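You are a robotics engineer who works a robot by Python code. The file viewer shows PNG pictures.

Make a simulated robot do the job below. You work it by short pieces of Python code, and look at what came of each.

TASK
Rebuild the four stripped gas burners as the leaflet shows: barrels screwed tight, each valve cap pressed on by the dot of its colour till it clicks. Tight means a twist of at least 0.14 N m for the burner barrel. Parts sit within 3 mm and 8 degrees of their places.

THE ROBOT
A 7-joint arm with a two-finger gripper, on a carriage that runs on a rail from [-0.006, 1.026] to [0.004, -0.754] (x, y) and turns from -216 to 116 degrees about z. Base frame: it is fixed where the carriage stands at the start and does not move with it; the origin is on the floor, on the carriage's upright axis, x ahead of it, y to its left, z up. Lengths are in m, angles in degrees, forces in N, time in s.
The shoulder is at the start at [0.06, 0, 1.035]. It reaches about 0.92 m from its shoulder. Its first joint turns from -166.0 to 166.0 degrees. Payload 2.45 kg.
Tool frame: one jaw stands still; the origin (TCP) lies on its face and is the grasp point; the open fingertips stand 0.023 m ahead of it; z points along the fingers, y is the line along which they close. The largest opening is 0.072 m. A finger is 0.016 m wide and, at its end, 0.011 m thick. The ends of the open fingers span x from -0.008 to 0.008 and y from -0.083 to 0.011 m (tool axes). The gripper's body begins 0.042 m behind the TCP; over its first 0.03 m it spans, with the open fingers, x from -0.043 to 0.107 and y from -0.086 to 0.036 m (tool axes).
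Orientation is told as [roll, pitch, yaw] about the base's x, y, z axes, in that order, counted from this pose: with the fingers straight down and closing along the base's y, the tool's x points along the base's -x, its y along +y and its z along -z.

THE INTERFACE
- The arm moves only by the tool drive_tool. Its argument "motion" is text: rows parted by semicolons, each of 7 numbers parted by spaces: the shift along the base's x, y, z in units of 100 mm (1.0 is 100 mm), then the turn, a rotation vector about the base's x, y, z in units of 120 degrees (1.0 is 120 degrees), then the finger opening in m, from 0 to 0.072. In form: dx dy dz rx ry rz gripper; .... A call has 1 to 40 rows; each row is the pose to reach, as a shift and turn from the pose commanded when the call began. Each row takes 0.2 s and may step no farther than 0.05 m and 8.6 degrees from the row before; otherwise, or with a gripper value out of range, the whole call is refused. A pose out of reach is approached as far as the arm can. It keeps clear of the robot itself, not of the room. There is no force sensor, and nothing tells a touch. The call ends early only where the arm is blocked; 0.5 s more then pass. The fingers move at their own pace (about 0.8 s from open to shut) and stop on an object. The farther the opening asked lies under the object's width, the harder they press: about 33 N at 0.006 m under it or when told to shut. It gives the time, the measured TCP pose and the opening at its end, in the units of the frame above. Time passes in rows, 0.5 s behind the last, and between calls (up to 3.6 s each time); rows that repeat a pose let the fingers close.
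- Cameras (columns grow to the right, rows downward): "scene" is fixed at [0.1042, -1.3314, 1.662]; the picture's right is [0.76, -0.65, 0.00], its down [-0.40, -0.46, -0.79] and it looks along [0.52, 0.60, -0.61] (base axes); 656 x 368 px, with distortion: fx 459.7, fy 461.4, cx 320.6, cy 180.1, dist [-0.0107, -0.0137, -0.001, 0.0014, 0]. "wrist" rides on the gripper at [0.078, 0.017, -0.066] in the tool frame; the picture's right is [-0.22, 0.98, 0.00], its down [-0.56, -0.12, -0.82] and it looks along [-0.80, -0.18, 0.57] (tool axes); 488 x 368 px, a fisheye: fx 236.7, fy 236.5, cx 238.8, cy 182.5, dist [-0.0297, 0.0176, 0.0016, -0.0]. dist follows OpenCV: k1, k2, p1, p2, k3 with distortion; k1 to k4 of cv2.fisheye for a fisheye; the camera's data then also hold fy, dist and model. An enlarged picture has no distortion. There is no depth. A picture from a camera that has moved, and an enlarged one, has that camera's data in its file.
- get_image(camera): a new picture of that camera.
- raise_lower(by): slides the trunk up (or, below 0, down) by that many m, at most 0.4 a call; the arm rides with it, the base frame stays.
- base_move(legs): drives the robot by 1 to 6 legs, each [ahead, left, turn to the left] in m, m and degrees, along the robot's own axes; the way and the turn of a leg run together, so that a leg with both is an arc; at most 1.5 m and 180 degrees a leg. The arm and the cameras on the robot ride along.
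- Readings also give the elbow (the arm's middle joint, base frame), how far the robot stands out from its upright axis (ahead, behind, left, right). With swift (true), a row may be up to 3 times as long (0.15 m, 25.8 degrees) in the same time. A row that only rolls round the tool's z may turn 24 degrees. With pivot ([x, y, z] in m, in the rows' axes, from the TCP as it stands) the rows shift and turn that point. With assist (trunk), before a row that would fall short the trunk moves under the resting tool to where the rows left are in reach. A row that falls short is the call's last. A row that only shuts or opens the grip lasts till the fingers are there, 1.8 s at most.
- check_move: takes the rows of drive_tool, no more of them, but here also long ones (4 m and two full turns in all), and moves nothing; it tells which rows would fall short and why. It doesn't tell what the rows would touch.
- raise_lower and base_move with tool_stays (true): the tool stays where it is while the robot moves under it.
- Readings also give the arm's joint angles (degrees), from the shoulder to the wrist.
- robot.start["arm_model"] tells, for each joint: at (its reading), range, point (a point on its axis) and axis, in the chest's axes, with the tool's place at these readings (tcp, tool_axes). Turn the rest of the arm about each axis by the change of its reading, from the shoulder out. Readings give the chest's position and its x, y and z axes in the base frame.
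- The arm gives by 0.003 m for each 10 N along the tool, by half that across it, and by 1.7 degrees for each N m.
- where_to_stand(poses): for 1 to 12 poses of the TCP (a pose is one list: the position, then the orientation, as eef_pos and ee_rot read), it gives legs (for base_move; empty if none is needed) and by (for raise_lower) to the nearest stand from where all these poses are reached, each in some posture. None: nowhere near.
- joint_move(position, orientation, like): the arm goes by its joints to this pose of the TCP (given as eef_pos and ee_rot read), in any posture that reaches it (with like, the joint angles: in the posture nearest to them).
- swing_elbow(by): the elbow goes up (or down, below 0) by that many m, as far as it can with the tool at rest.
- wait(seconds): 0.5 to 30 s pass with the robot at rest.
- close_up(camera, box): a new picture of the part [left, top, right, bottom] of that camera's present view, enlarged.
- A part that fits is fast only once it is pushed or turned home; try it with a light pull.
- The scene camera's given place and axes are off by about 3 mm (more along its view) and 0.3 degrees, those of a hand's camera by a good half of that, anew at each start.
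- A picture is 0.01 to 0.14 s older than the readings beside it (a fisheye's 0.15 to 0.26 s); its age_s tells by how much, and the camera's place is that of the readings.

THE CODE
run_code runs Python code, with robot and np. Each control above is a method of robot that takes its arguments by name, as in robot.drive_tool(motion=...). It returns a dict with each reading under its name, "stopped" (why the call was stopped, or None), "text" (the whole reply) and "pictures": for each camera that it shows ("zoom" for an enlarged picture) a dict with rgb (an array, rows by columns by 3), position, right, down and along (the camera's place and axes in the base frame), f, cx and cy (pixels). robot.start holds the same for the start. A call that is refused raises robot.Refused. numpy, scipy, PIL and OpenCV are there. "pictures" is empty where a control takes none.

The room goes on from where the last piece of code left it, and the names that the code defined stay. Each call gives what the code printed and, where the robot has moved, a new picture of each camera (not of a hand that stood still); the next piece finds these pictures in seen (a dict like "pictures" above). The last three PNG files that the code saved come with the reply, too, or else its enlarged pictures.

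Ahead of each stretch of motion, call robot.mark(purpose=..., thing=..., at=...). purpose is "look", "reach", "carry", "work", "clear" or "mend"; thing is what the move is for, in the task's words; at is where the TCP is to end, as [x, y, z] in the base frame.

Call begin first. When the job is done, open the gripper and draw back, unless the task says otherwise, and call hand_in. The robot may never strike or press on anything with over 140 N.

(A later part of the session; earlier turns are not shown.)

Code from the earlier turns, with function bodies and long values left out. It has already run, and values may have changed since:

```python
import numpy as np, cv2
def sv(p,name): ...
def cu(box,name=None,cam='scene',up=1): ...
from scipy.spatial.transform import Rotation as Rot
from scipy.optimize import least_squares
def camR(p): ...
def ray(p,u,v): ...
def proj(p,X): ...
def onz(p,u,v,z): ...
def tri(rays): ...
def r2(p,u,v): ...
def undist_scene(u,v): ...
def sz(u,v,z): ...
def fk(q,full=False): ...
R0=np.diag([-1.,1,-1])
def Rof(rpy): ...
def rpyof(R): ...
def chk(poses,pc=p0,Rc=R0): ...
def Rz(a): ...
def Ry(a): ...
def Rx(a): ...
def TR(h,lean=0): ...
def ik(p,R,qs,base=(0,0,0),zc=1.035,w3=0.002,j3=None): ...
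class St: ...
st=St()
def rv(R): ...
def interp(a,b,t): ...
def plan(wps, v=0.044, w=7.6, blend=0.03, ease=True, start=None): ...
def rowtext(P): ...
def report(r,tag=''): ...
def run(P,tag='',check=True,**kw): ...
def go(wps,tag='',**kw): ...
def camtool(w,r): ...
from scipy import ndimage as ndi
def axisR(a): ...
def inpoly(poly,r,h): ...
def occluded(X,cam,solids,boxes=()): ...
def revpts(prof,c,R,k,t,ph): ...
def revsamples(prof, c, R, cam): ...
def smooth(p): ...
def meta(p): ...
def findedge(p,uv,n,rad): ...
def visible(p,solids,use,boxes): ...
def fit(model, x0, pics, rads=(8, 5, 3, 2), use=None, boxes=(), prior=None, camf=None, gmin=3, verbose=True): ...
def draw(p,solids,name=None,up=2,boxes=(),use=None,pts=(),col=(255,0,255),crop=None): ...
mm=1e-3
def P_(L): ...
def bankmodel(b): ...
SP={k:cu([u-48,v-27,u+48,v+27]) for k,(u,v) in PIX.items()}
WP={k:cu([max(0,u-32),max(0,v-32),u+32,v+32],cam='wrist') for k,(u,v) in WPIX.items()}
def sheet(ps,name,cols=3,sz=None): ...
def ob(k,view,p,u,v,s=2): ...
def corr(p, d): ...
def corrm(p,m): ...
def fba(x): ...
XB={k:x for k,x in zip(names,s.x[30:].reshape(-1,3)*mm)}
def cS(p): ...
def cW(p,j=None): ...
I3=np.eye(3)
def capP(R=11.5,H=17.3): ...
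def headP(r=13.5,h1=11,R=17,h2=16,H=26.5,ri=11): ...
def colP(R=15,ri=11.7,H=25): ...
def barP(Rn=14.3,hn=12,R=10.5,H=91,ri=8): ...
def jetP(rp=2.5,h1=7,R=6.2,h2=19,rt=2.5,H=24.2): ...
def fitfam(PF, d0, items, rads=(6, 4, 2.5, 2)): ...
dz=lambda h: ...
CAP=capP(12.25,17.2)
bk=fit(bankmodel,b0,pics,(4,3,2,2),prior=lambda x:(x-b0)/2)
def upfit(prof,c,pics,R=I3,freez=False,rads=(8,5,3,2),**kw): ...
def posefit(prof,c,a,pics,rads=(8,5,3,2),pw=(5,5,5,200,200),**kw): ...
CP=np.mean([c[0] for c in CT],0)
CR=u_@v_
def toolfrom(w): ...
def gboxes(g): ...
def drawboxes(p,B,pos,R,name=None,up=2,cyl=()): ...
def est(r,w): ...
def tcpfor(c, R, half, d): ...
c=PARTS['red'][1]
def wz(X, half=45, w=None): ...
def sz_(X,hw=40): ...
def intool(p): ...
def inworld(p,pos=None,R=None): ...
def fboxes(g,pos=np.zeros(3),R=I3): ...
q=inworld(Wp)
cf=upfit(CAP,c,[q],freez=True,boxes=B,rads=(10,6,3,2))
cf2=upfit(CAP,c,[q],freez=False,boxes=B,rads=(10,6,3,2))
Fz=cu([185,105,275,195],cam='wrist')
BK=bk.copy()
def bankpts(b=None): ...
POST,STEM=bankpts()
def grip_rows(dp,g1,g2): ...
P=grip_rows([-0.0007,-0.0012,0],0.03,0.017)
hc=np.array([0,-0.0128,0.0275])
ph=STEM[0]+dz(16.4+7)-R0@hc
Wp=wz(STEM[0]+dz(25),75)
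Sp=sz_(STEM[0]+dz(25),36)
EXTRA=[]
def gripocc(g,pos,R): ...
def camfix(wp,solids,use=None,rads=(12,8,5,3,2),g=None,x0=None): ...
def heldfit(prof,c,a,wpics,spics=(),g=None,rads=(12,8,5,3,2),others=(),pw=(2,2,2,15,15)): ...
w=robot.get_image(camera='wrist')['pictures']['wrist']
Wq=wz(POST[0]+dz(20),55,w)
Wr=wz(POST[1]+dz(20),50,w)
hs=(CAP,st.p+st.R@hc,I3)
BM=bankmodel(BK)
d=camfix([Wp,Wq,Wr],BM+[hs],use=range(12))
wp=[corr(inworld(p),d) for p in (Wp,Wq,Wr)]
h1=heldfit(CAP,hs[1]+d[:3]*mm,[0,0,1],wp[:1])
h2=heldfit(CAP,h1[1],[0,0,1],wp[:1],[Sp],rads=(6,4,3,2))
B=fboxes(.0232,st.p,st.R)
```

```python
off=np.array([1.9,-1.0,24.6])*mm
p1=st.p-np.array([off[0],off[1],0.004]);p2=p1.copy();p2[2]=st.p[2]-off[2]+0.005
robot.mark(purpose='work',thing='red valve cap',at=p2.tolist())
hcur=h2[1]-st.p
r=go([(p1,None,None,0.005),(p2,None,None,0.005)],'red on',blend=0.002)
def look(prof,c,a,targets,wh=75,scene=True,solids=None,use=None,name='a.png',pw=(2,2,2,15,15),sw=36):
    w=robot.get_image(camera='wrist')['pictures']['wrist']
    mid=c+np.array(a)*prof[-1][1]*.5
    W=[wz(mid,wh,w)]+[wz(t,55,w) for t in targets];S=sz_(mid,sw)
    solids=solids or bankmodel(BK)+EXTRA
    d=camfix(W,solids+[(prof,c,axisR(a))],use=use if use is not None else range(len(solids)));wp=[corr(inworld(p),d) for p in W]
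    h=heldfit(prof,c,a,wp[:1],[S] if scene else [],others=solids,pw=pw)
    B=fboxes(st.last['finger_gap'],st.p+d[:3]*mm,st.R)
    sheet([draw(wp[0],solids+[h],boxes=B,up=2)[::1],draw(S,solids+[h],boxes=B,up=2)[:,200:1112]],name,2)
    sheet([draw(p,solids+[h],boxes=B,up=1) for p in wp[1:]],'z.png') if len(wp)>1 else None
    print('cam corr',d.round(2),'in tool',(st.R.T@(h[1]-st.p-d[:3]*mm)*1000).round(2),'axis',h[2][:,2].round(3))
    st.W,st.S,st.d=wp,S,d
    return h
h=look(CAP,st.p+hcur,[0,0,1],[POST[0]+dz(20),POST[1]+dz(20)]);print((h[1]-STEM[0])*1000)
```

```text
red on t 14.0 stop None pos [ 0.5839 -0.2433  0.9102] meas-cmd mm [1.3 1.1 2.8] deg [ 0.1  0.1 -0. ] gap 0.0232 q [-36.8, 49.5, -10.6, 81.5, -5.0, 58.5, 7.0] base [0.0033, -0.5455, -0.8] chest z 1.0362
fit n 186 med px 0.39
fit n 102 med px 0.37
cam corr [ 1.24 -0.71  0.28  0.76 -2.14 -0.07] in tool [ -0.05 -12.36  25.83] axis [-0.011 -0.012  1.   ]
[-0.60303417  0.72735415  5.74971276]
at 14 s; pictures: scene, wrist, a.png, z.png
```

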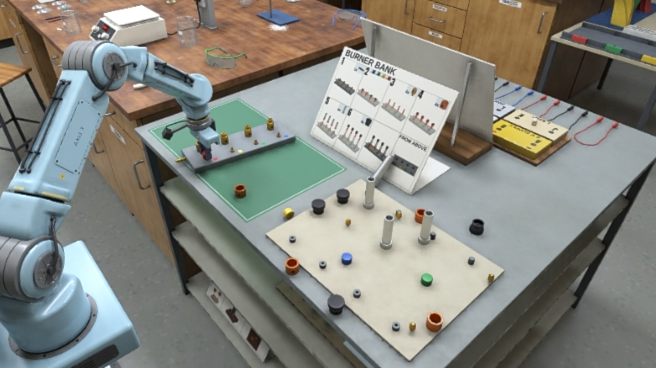

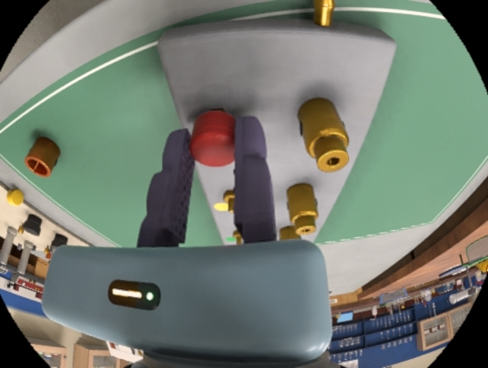

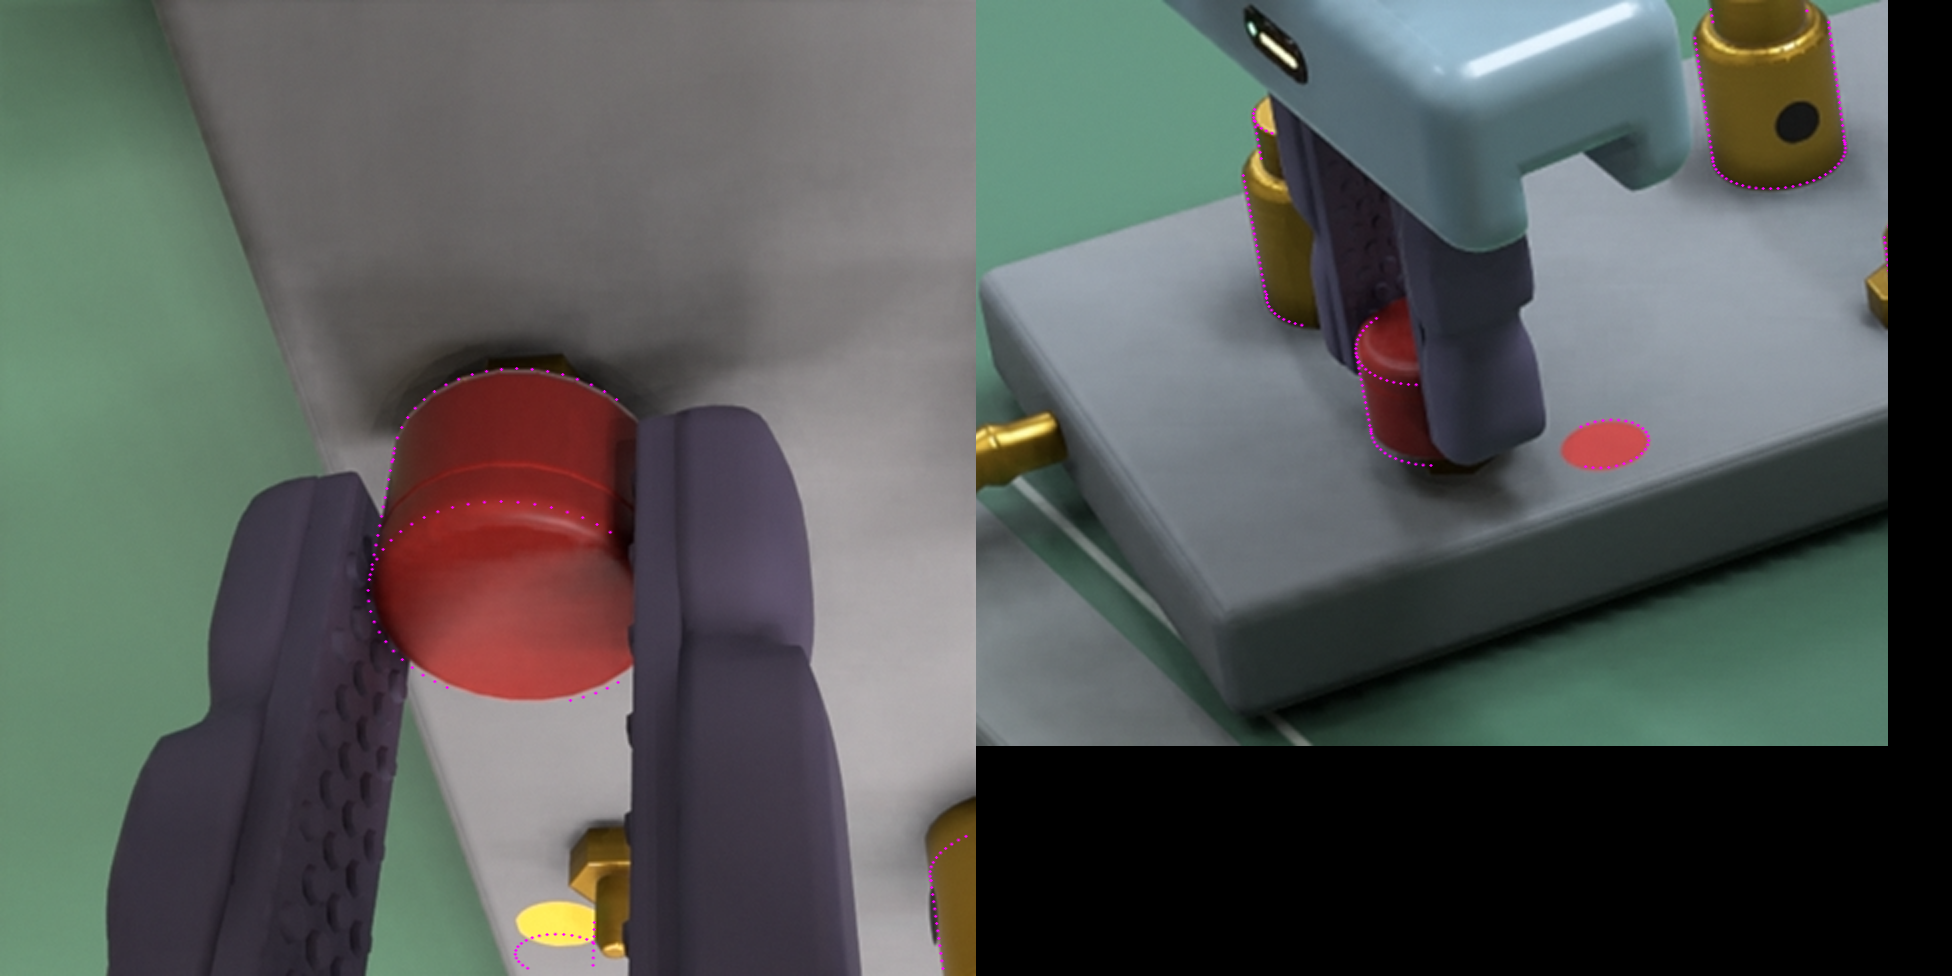

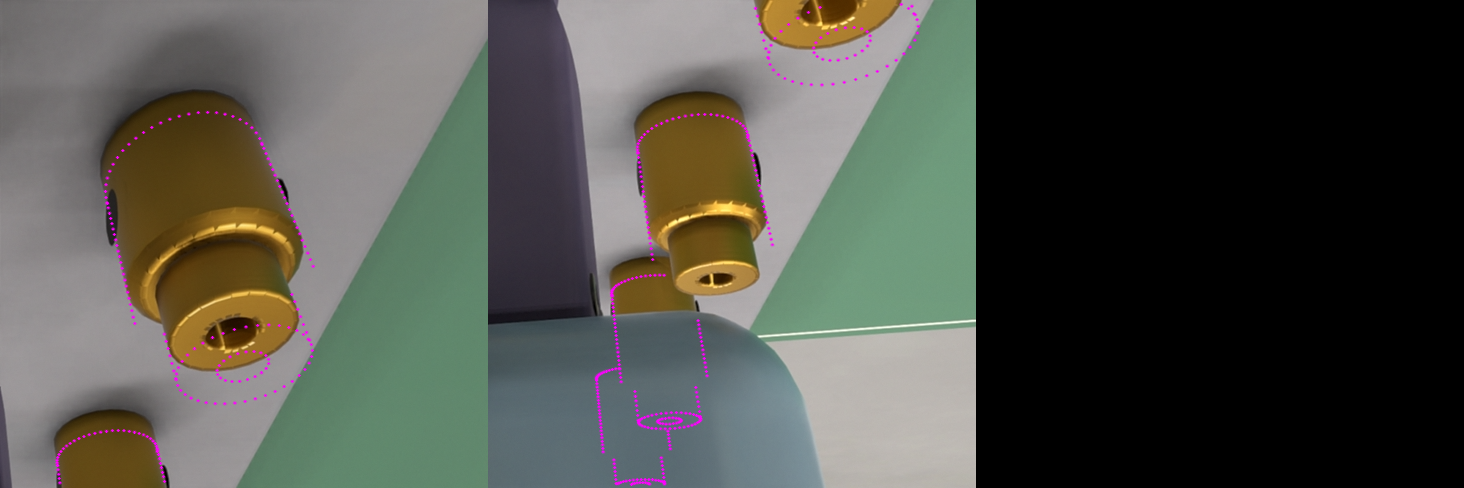

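```python
def gradimg(p,sig):
    key='_g%d'%sig
    if key not in p:
        I=smooth(p);p[key]=(ndi.gaussian_filter(I,(sig,sig,0),order=(0,1,0)),ndi.gaussian_filter(I,(sig,sig,0),order=(1,0,0)))
    return p[key]
def meta(p): return {k:v for k,v in p.items() if k!='rgb' and k[0]!='_'}
def coarse(pics,solids,use,boxes,rng=((-3,3),(-3,3),(-3,3)),step=0.7,sig=2):
    # best shift of the solids (mm)
    G=np.stack(np.meshgrid(*[np.arange(a,b+1e-6,step) for a,b in rng],indexing='ij'),-1).reshape(-1,3);sc=np.zeros(len(G))
    for p in pics:
        V=visible(p,solids,use,boxes)
        if not V: continue
        X=np.concatenate([revpts(*solids[i],k,t,ph) for i,k,t,ph,uv,n in V])[::2];N=np.concatenate([v[5] for v in V])[::2]
        gx,gy=gradimg(p,sig);H,W=gx.shape[:2]
        U=proj(p,X[None]+G[:,None]*mm);ui=np.clip(U[...,0].round().astype(int),0,W-1);vi=np.clip(U[...,1].round().astype(int),0,H-1)
        g=np.linalg.norm(gx[vi,ui]*N[None,:,0,None]+gy[vi,ui]*N[None,:,1,None],axis=-1);sc+=np.minimum(g,6).sum(1)
    return G[sc.argmax()]
def camfix(wp,solids,use=None,rads=(8,5,3,2),g=None,zr=(-3,8)):
    g=st.last['finger_gap'] if g is None else g
    pics=[inworld(p) for p in wp];B=fboxes(g,st.p,st.R)
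    s=-coarse(pics,solids,use,B,((-3.5,3.5),(-3.5,3.5),(-zr[1],-zr[0])))
    B=fboxes(g,st.p+s*mm,st.R)
    return fit(lambda x:solids,np.r_[s,0,0,0],pics,rads,use=use,boxes=B,prior=lambda x:x/np.array([2,2,4,2,2,2.]),camf=lambda x,j,p:corr(p,x))
def look(prof,c,a,targets,wh=75,scene=True,solids=None,use=None,name='a.png',pw=(2,2,2,15,15),sw=36,zr=(-3,8),rads=(10,7,5,3,2)):
    w=robot.get_image(camera='wrist')['pictures']['wrist']
    mid=c+np.array(a)*prof[-1][1]*.5
    W=[wz(mid,wh,w)]+[wz(t,55,w) for t in targets];S=sz_(mid,sw)
    solids=solids or bankmodel(BK)+EXTRA
    d=camfix(W,solids+[(prof,c,axisR(a))],use=use if use is not None else range(len(solids)),zr=zr);wp=[corr(inworld(p),d) for p in W]
    pos=st.p+d[:3]*mm;B=fboxes(st.last['finger_gap'],pos,st.R);c=c+d[:3]*mm
    R=axisR(a);mod=lambda x:[(prof,c+x[:3]*mm,Rot.from_rotvec(R@[x[3]*mm,x[4]*mm,0]).as_matrix()@R)]+list(solids)
    x=fit(mod,np.zeros(5),wp[:1]+([S] if scene else []),rads,use=[0],boxes=B,prior=lambda x:x/np.array(pw));h=mod(x)[0]
    im=draw(S,solids+[h],boxes=B,up=2)[:,200:1112]
    sm=np.concatenate([cv2.resize(draw(p,solids+[h],boxes=B,up=1),(230,230),interpolation=cv2.INTER_AREA) for p in wp[1:]]+[np.zeros((230,912,3),'uint8')],1)[:,:912]
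    sheet([draw(wp[0],solids+[h],boxes=B,up=2),np.concatenate([im[:746],sm],0)],name,2)
    print('cam corr',d.round(2),'in tool',(st.R.T@(h[1]-pos)*1000).round(2),'axis',h[2][:,2].round(3))
    st.W,st.S,st.d=wp,S,d;st.hc=st.R.T@(h[1]-pos)
    return h
hc=np.array([-.0009,-.01275,.0271])
h=look(CAP,st.p+st.R@hc,[0,0,1],[POST[0]+dz(20),POST[1]+dz(20)]);print((h[1]-STEM[0])*1000)
```

```text
fit n 425 med px 0.29
fit n 113 med px 0.35
cam corr [ 1.02 -0.86  5.76  1.   -2.87  0.71] in tool [ -0.52 -12.47  26.67] axis [ 0.007 -0.01   1.   ]
[-0.36298968  0.47166463 10.38985228]
at 14 s; pictures: a.png
```

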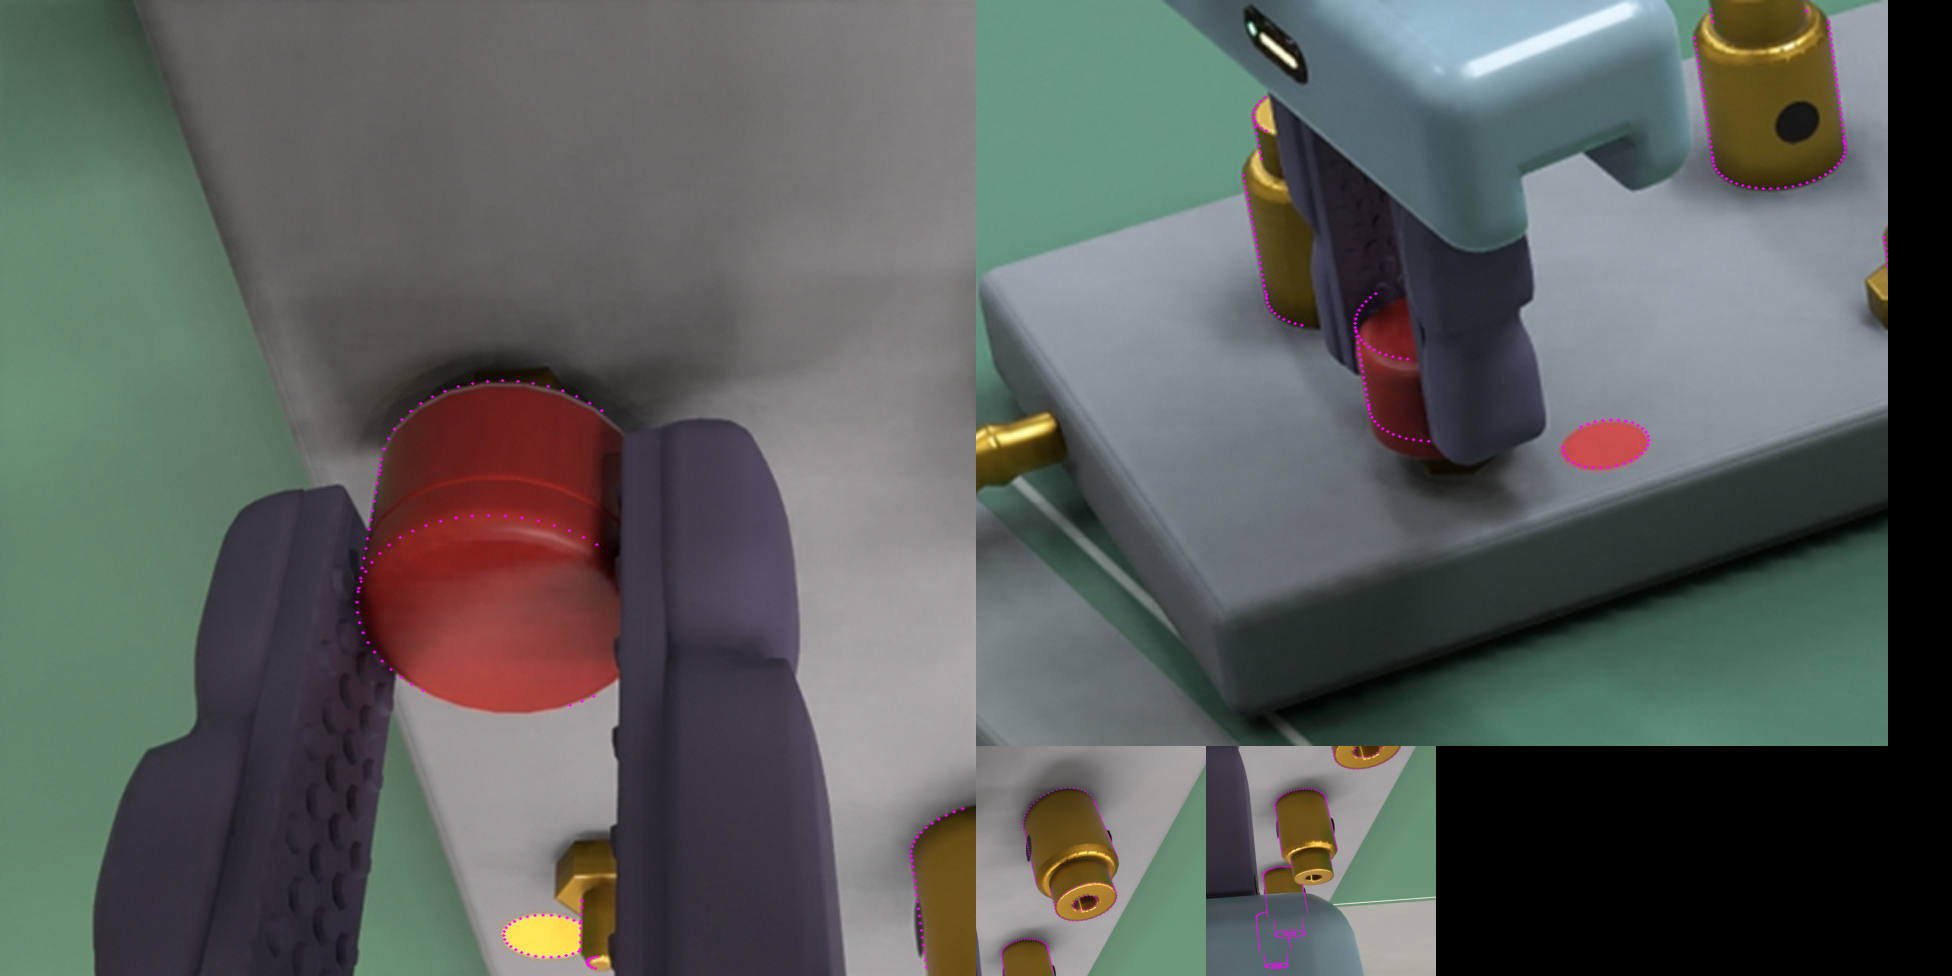

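```python
r=robot.wait(seconds=0.5);report(r,'wait')
h=look(CAP,st.p+st.R@hc,[0,0,1],[POST[0]+dz(20),POST[1]+dz(20)]);print((h[1]-STEM[0])*1000)
```

```text
wait t 14.5 stop None pos [ 0.5839 -0.2433  0.9102] meas-cmd mm [1.3 1.1 2.8] deg [0.  0.1 0. ] gap 0.0232 q [-36.9, 49.5, -10.6, 81.5, -5.1, 58.6, 7.0] base [0.0033, -0.5456, -0.8] chest z 1.0361
fit n 400 med px 0.25
fit n 121 med px 0.26
cam corr [ 0.45 -0.28  2.84 -0.87 -3.82  0.48] in tool [ -1.13 -13.04  27.05] axis [-0.007  0.006  1.   ]
[-0.31849336  0.47305574  7.09629767]
at 15 s; pictures: scene, wrist, a.png
```

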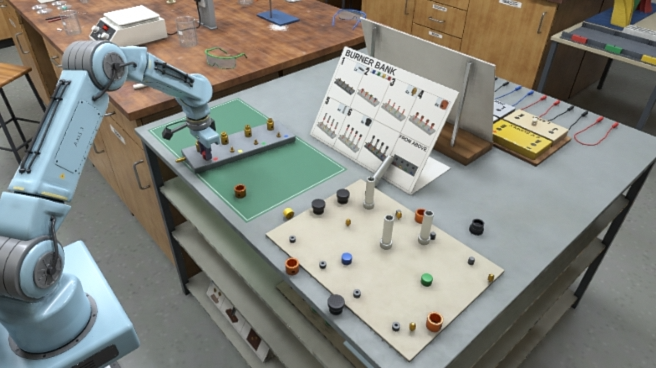

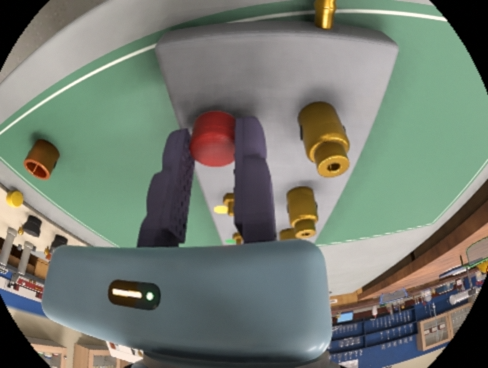

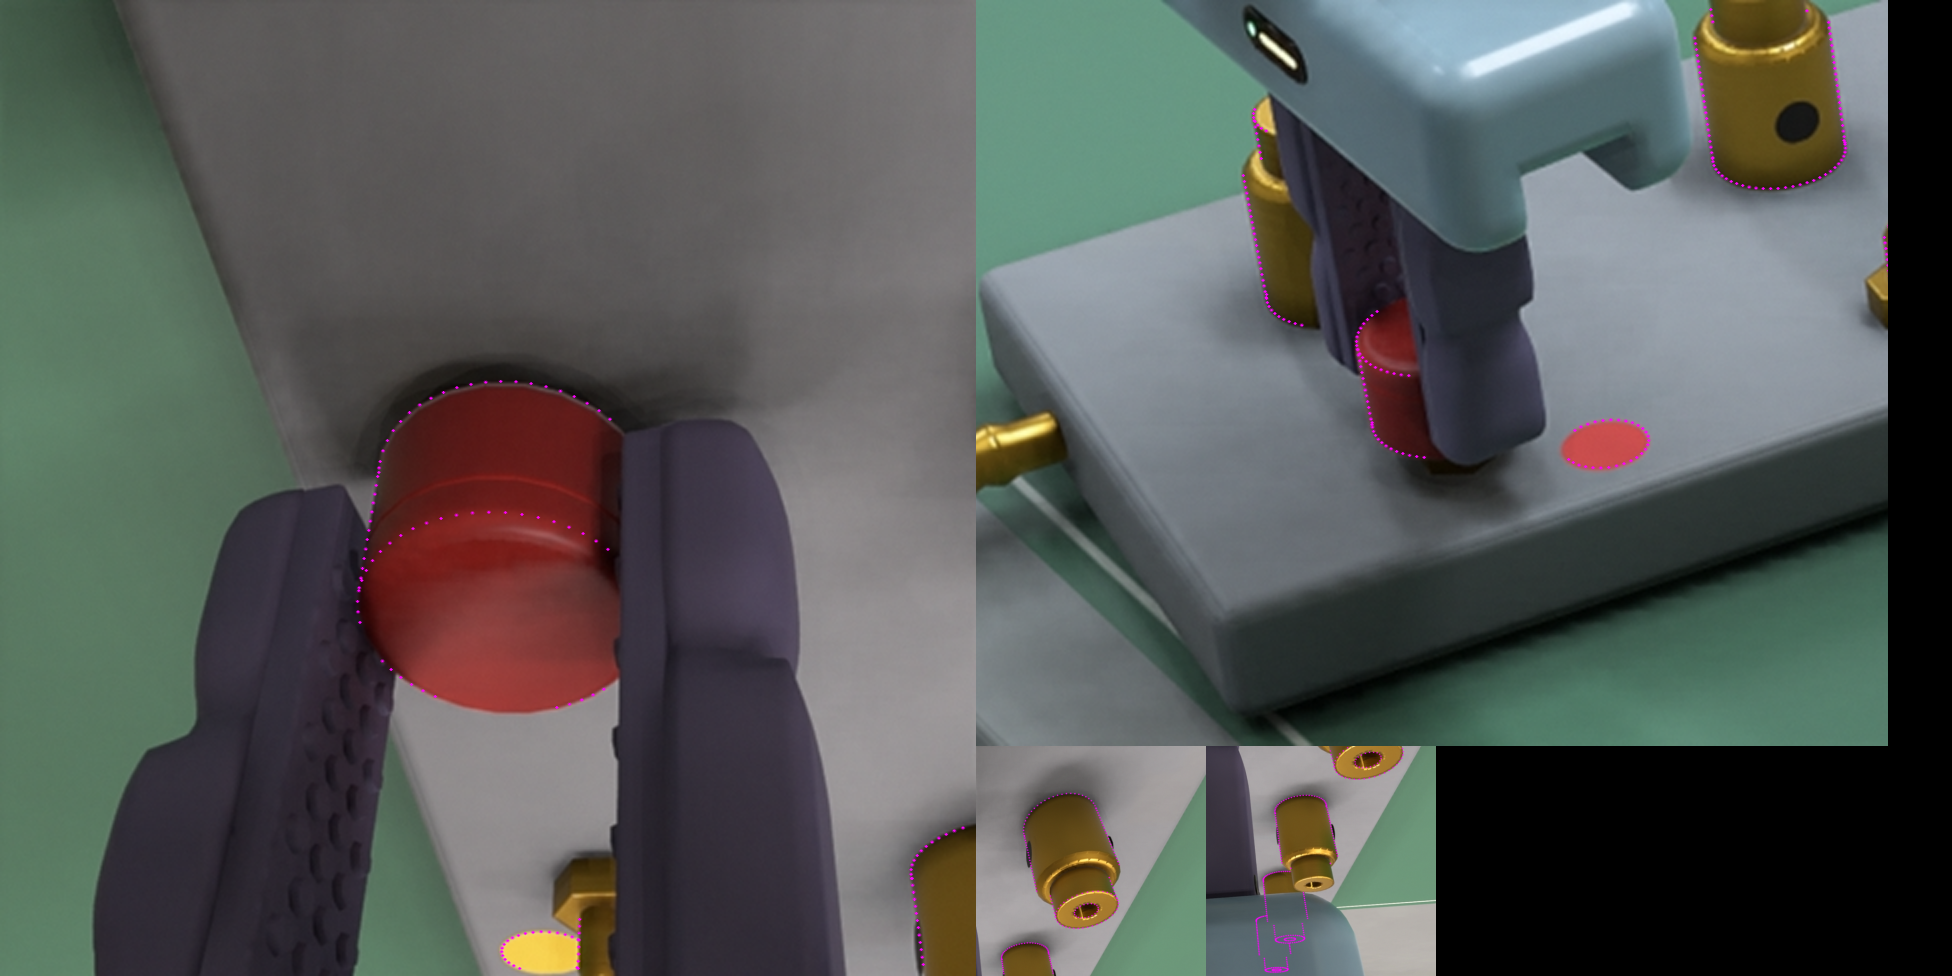

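```python
def go(wps,tag='',hold=2,**kw):
    P=plan(wps,**kw);return run(P+[P[-1]]*hold,tag)
robot.mark(purpose='work',thing='red valve cap',at=(st.p-dz(5.5)).tolist())
r=go([(st.p-dz(5.5),None,None,0.004)],'red press')
h=look(CAP,st.p+st.R@hc,[0,0,1],[POST[0]+dz(20),POST[1]+dz(20)],zr=(0,10));print((h[1]-STEM[0])*1000)
```

```text
red press t 15.6 stop None pos [ 0.5831 -0.2437  0.9089] meas-cmd mm [0.5 0.7 7. ] deg [-0.  -0.1 -0.1] gap 0.0232 q [-36.9, 49.6, -10.7, 81.4, -5.1, 58.3, 7.2] base [0.0033, -0.5456, -0.8] chest z 1.0334
fit n 376 med px 0.3
fit n 120 med px 0.19
cam corr [ 0.68 -0.43  7.01 -0.69 -6.52 -0.8 ] in tool [ -1.32 -13.17  26.85] axis [-0.005  0.009  1.   ]
[0.09853477 0.19748022 5.96480456]
at 16 s; pictures: scene, wrist, a.png
```

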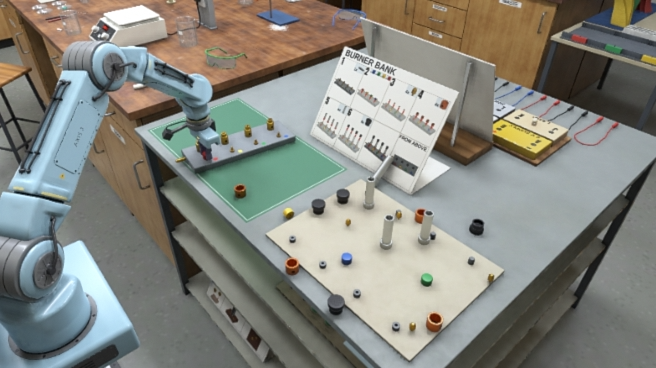

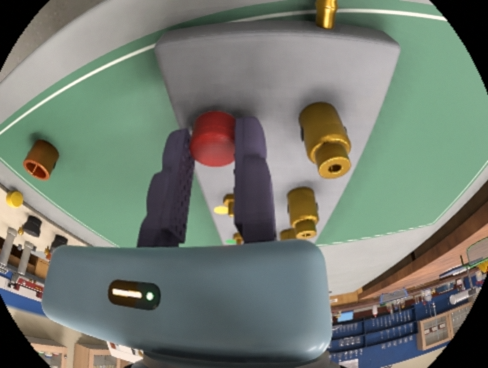

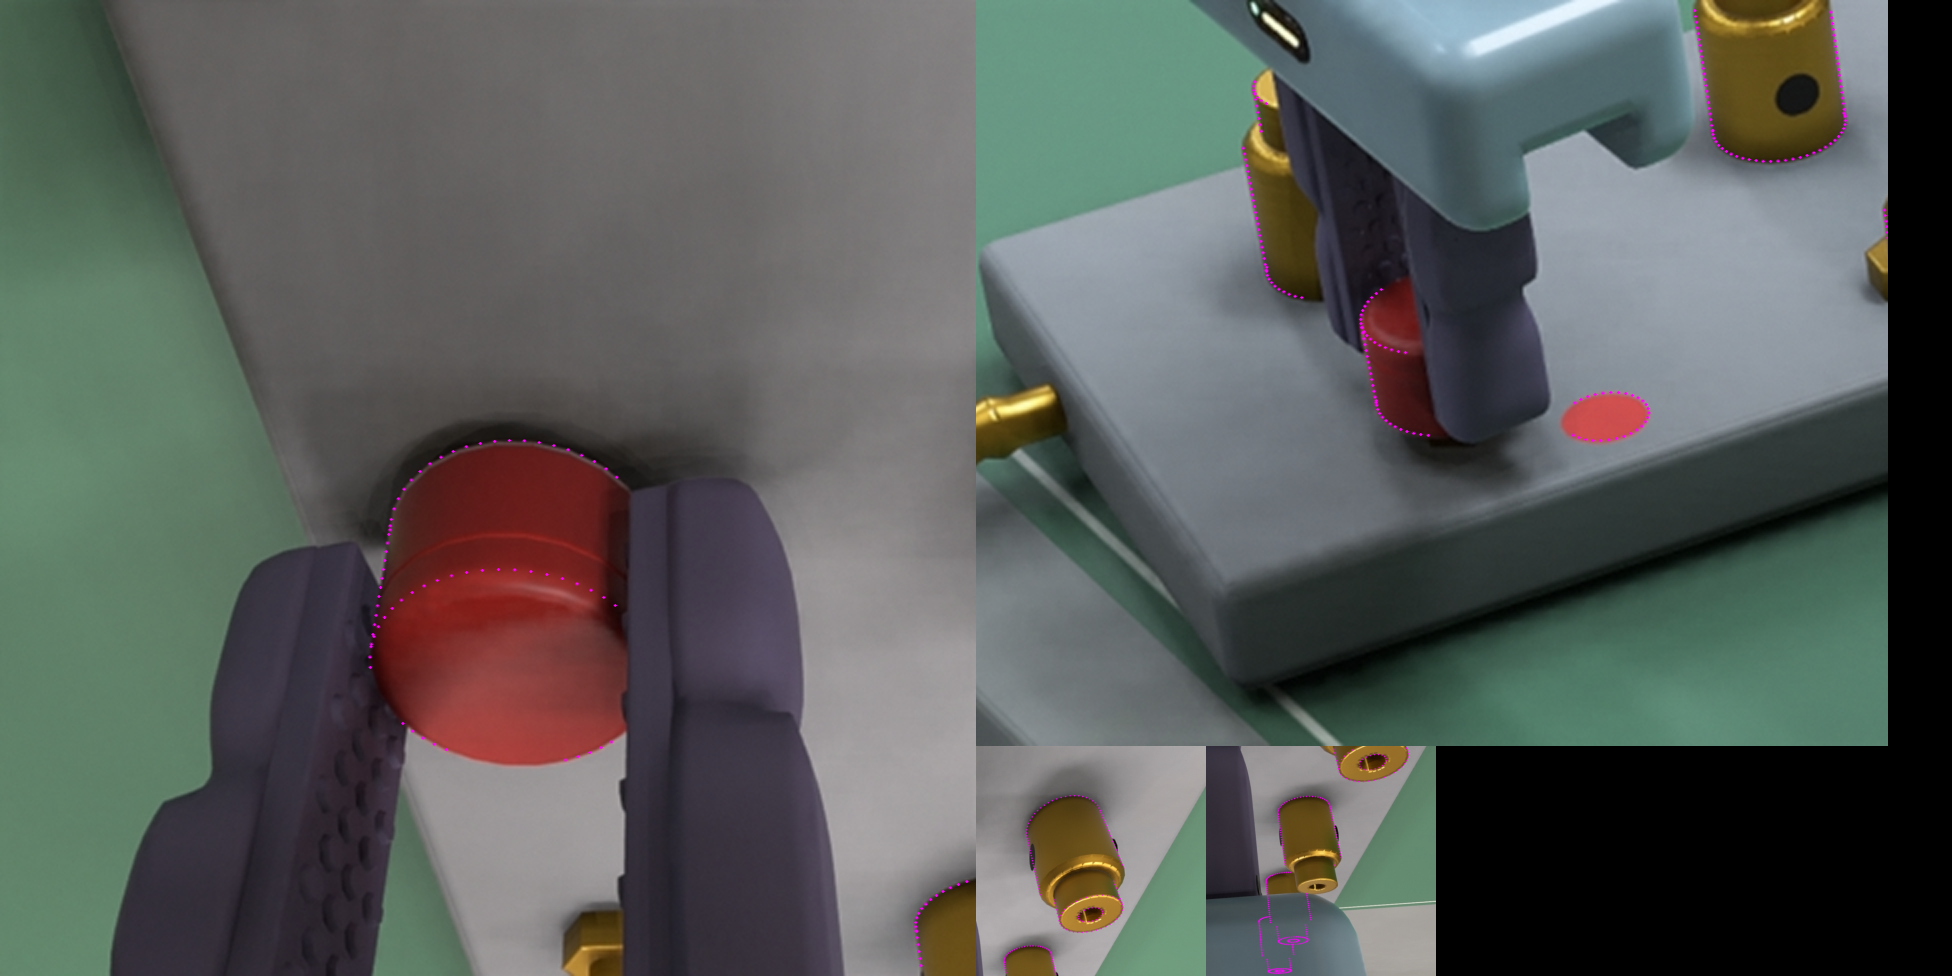

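```python
robot.mark(purpose='work',thing='red valve cap',at=(st.p+dz(8.2)).tolist())
r=go([(st.p+dz(8.2),None,None,0.006)],'red pull')
h=look(CAP,st.p+st.R@hc,[0,0,1],[POST[0]+dz(20),POST[1]+dz(20)],zr=(-4,3));print((h[1]-STEM[0])*1000)
```

```text
red pull t 16.7 stop None pos [ 0.5831 -0.2438  0.9089] meas-cmd mm [ 0.5  0.6 -1.2] deg [ 0.1 -0.  -0.1] gap 0.0232 q [-36.8, 49.4, -10.5, 81.7, -4.9, 58.1, 7.1] base [0.0033, -0.5455, -0.7] chest z 1.0347
fit n 417 med px 0.29
fit n 122 med px 0.26
cam corr [ 0.75 -0.74 -1.05  0.89 -5.66  0.77] in tool [ -1.28 -12.87  26.94] axis [-0.008  0.01   1.   ]
[0.13273172 0.18426147 6.01903236]
at 17 s; pictures: scene, wrist, a.png
```

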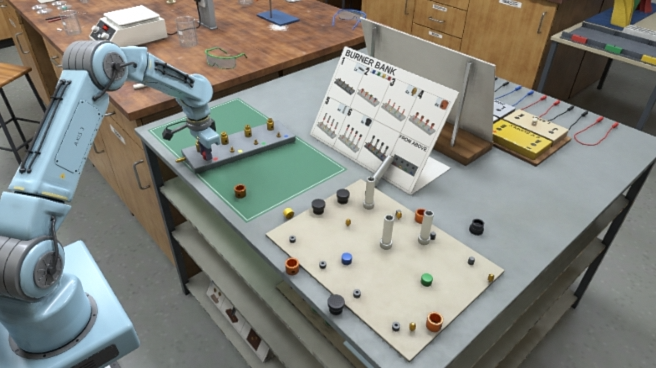

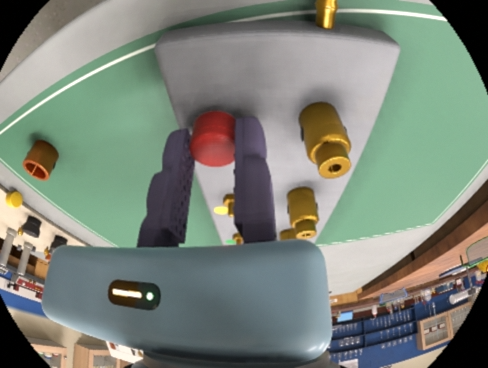

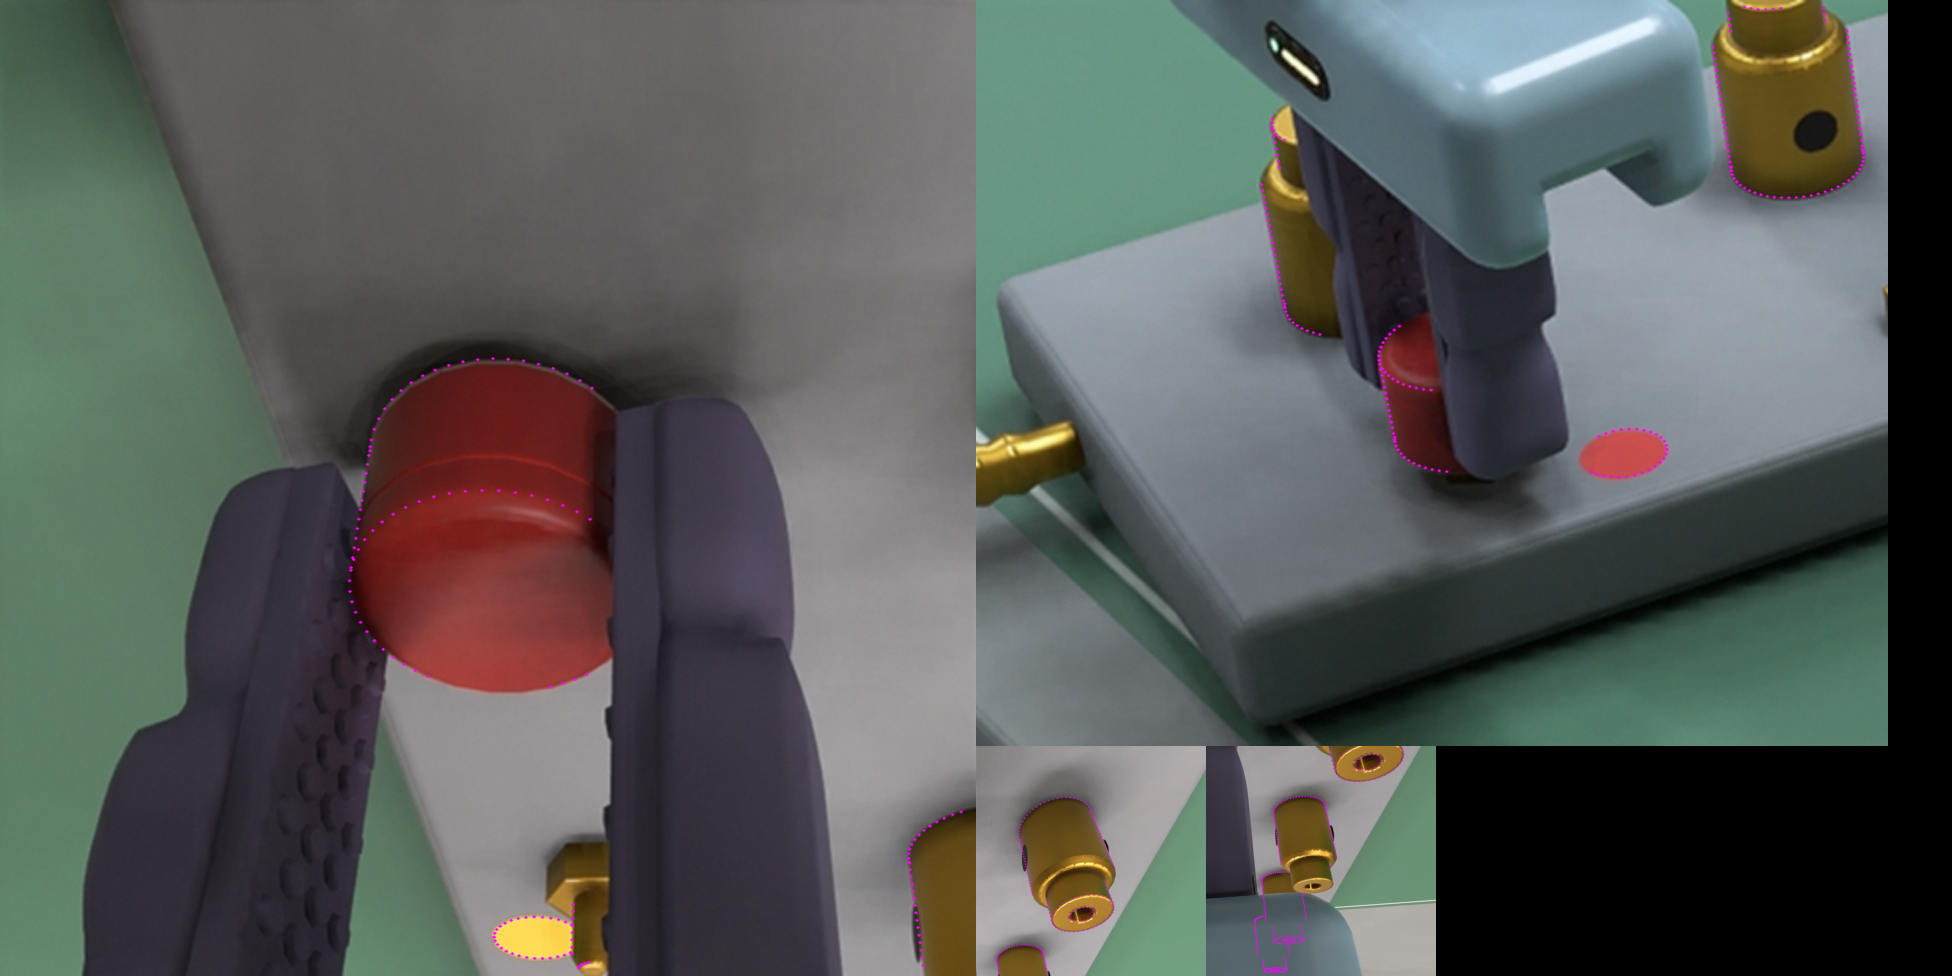

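```python
# jets: hexagonal model
def hexedges(d,c,R):
    rp,h1,Rh,h2,rt,H=np.array(d)*mm;A=np.radians(np.arange(6)*60)
    ring=lambda r,h:c+np.stack([r*np.cos(A),r*np.sin(A),np.full(6,h)],1)@R.T
    return ring(Rh,h1),ring(Rh,h2),ring(rt,H)
def hexfit(d,c,R,pics,free,rads=(6,4,3,2),boxes=(),pw=None):
    # silhouette of the hex body (convex hull) plus the pin's sides; x: 3 shift mm, 3 turn mrad, 6 dims
    from scipy.spatial import ConvexHull
    def mod(x):
        dd=np.array(d)+x[6:];cc=c+x[:3]*mm;RR=R@Rot.from_rotvec(x[3:6]*mm).as_matrix();return dd,cc,RR,np.concatenate(hexedges(dd,cc,RR))
    pw=np.array(pw if pw is not None else [5,5,5 if 'z' in free else .01]+([30,30] if 't' in free else [.01,.01])+[300]+[1 if 'd' in free else .001]*6);x=np.zeros(12)
    pin=lambda dd:P_([(0,0,0,0),(dd[0]-.5,0,0,0),(dd[0],.6,0,1),(dd[0],dd[1],0,0),(0,dd[1],0,0)])
    for rad in rads:
        dd,cc,RR,V=mod(x);CO=[];CP_=[]
        for j,p in enumerate(pics):
            U=proj(p,V);hv=ConvexHull(U).vertices;H,W=p['rgb'].shape[:2]
            for a,b in zip(hv,np.roll(hv,-1)):
                L=np.linalg.norm(U[b]-U[a]);n=int(L/3)
                if n<1: continue
                t=(np.arange(n)+.5)/n;X=V[a]+t[:,None]*(V[b]-V[a]);tg=(U[b]-U[a])/L;N=np.tile([tg[1],-tg[0]],(n,1));uv=proj(p,X)
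                m=~occluded(X,np.array(p['position']),[],boxes);e,g=findedge(p,uv,N,rad);m&=g>3
                CO.append((j,a,b,t[m],uv[m]+N[m]*e[m,None],N[m]))
            body=P_([(0,dd[1],0,0),(dd[2]*.95,dd[1],0,0),(dd[2]*.95,dd[3],0,0),(0,dd[5],0,0)])
            for i,k,t,ph,uv,n in visible(p,[(pin(dd),cc,RR),(body,cc,RR)],[0],boxes):
                e,g=findedge(p,uv,n,rad);m=g>3;CP_.append((j,k[m],t[m],ph[m],uv[m]+n[m]*e[m,None],n[m]))
        def f(x):
            dd,cc,RR,V=mod(x)
            r=np.concatenate([((proj(pics[j],V[a]+t[:,None]*(V[b]-V[a]))-q)*n).sum(1) for j,a,b,t,q,n in CO]+[((proj(pics[j],revpts(pin(dd),cc,RR,k,t,ph))-q)*n).sum(1) for j,k,t,ph,q,n in CP_])
            cq=max(.5,rad/5);return np.r_[np.sign(r)*cq*np.sqrt(np.log1p((r/cq)**2)),x/pw]
        s=least_squares(f,x,x_scale=pw,max_nfev=30);x=s.x
    return mod(x)[:3]+(np.mean(s.fun[:-12]**2),)
def drawhex(p,d,c,R,up=2,im=None):
    if im is None: im=cv2.resize(np.ascontiguousarray(p['rgb']).astype('uint8'),None,fx=up,fy=up,interpolation=cv2.INTER_CUBIC)
    a,b,e=hexedges(d,c,R);cam=np.array(p['position'])
    def ln(X,Y):
        for t in np.linspace(0,1,7):
            u=(proj(p,X+t*(Y-X))+.5)*up-.5;cv2.circle(im,tuple(int(v) for v in np.round(u*16)),12,(255,0,255),-1,cv2.LINE_AA,4)
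    for i in range(6):
        j=(i+1)%6;n=(a[i]+a[j])/2-a.mean(0)
        if n@(cam-a[i])>0: ln(a[i],a[j]);ln(a[i],b[i]);ln(a[j],b[j])
        ln(b[i],b[j]);ln(e[i],e[j])
    A=np.linspace(0,2*np.pi,7)
    for s,t in zip(A,A[1:]): ln(c+R@[d[0]*mm*np.cos(s),d[0]*mm*np.sin(s),0],c+R@[d[0]*mm*np.cos(t),d[0]*mm*np.sin(t),0])
    return im
JD=np.array([2.7,7,6.9,19,2.6,24.]);JETS={};ims=[]
JP={'jetA':('jet',[cS(SP['jetA']),cW(WP['jetA'],3)]),'jetB':('jetB',[cS(SP['jetB']),cW(WP['colD'],3)]),'jetC':('jetC',[cS(SP['jetC']),cW(WP['jetC'],3)]),'jetD':('jetD',[cS(SP['jetD']),cW(WP['colC'],3)])}
for k,(k2,pics) in JP.items():
    res=[hexfit(JD,XB[k2]-dz(23.3),Rz(a),pics,'zd') for a in(0,15,30,45)];d,c,R,e=min(res,key=lambda r:r[3])
    JETS[k]=(d,c,R);print(k,d.round(2),c.round(4),(np.degrees(np.arctan2(R[1,0],R[0,0]))%60).round(1),[round(r[3],3) for r in res])
    for p in pics:
        u=proj(p,c+dz(12)).round().astype(int);ims.append(drawhex(p,d,c,R,3)[max(0,u[1]*3-180):u[1]*3+180,max(0,u[0]*3-180):u[0]*3+180])
sheet(ims,'a.png',4)
```

```text
jetA [ 2.55  7.98  6.65 18.8   2.56 23.24] [ 0.7189 -0.7255  0.8601] 21.2 [np.float64(0.189), np.float64(0.097), np.float64(0.095), np.float64(0.17)]
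jetB [ 2.32  7.89  6.75 18.88  2.64 23.23] [ 0.8369 -0.7908  0.8595] 57.1 [np.float64(0.123), np.float64(0.2), np.float64(0.199), np.float64(0.123)]
jetC [ 2.5   8.05  6.68 18.83  2.76 23.13] [ 0.8373 -1.0615  0.8595] 30.2 [np.float64(0.107), np.float64(0.099), np.float64(0.097), np.float64(0.094)]
jetD [ 2.39  8.05  6.71 18.68  2.97 23.26] [ 0.608  -1.0311  0.8593] 51.1 [np.float64(0.155), np.float64(0.273), np.float64(0.167), np.float64(0.157)]
at 17 s; pictures: a.png
```

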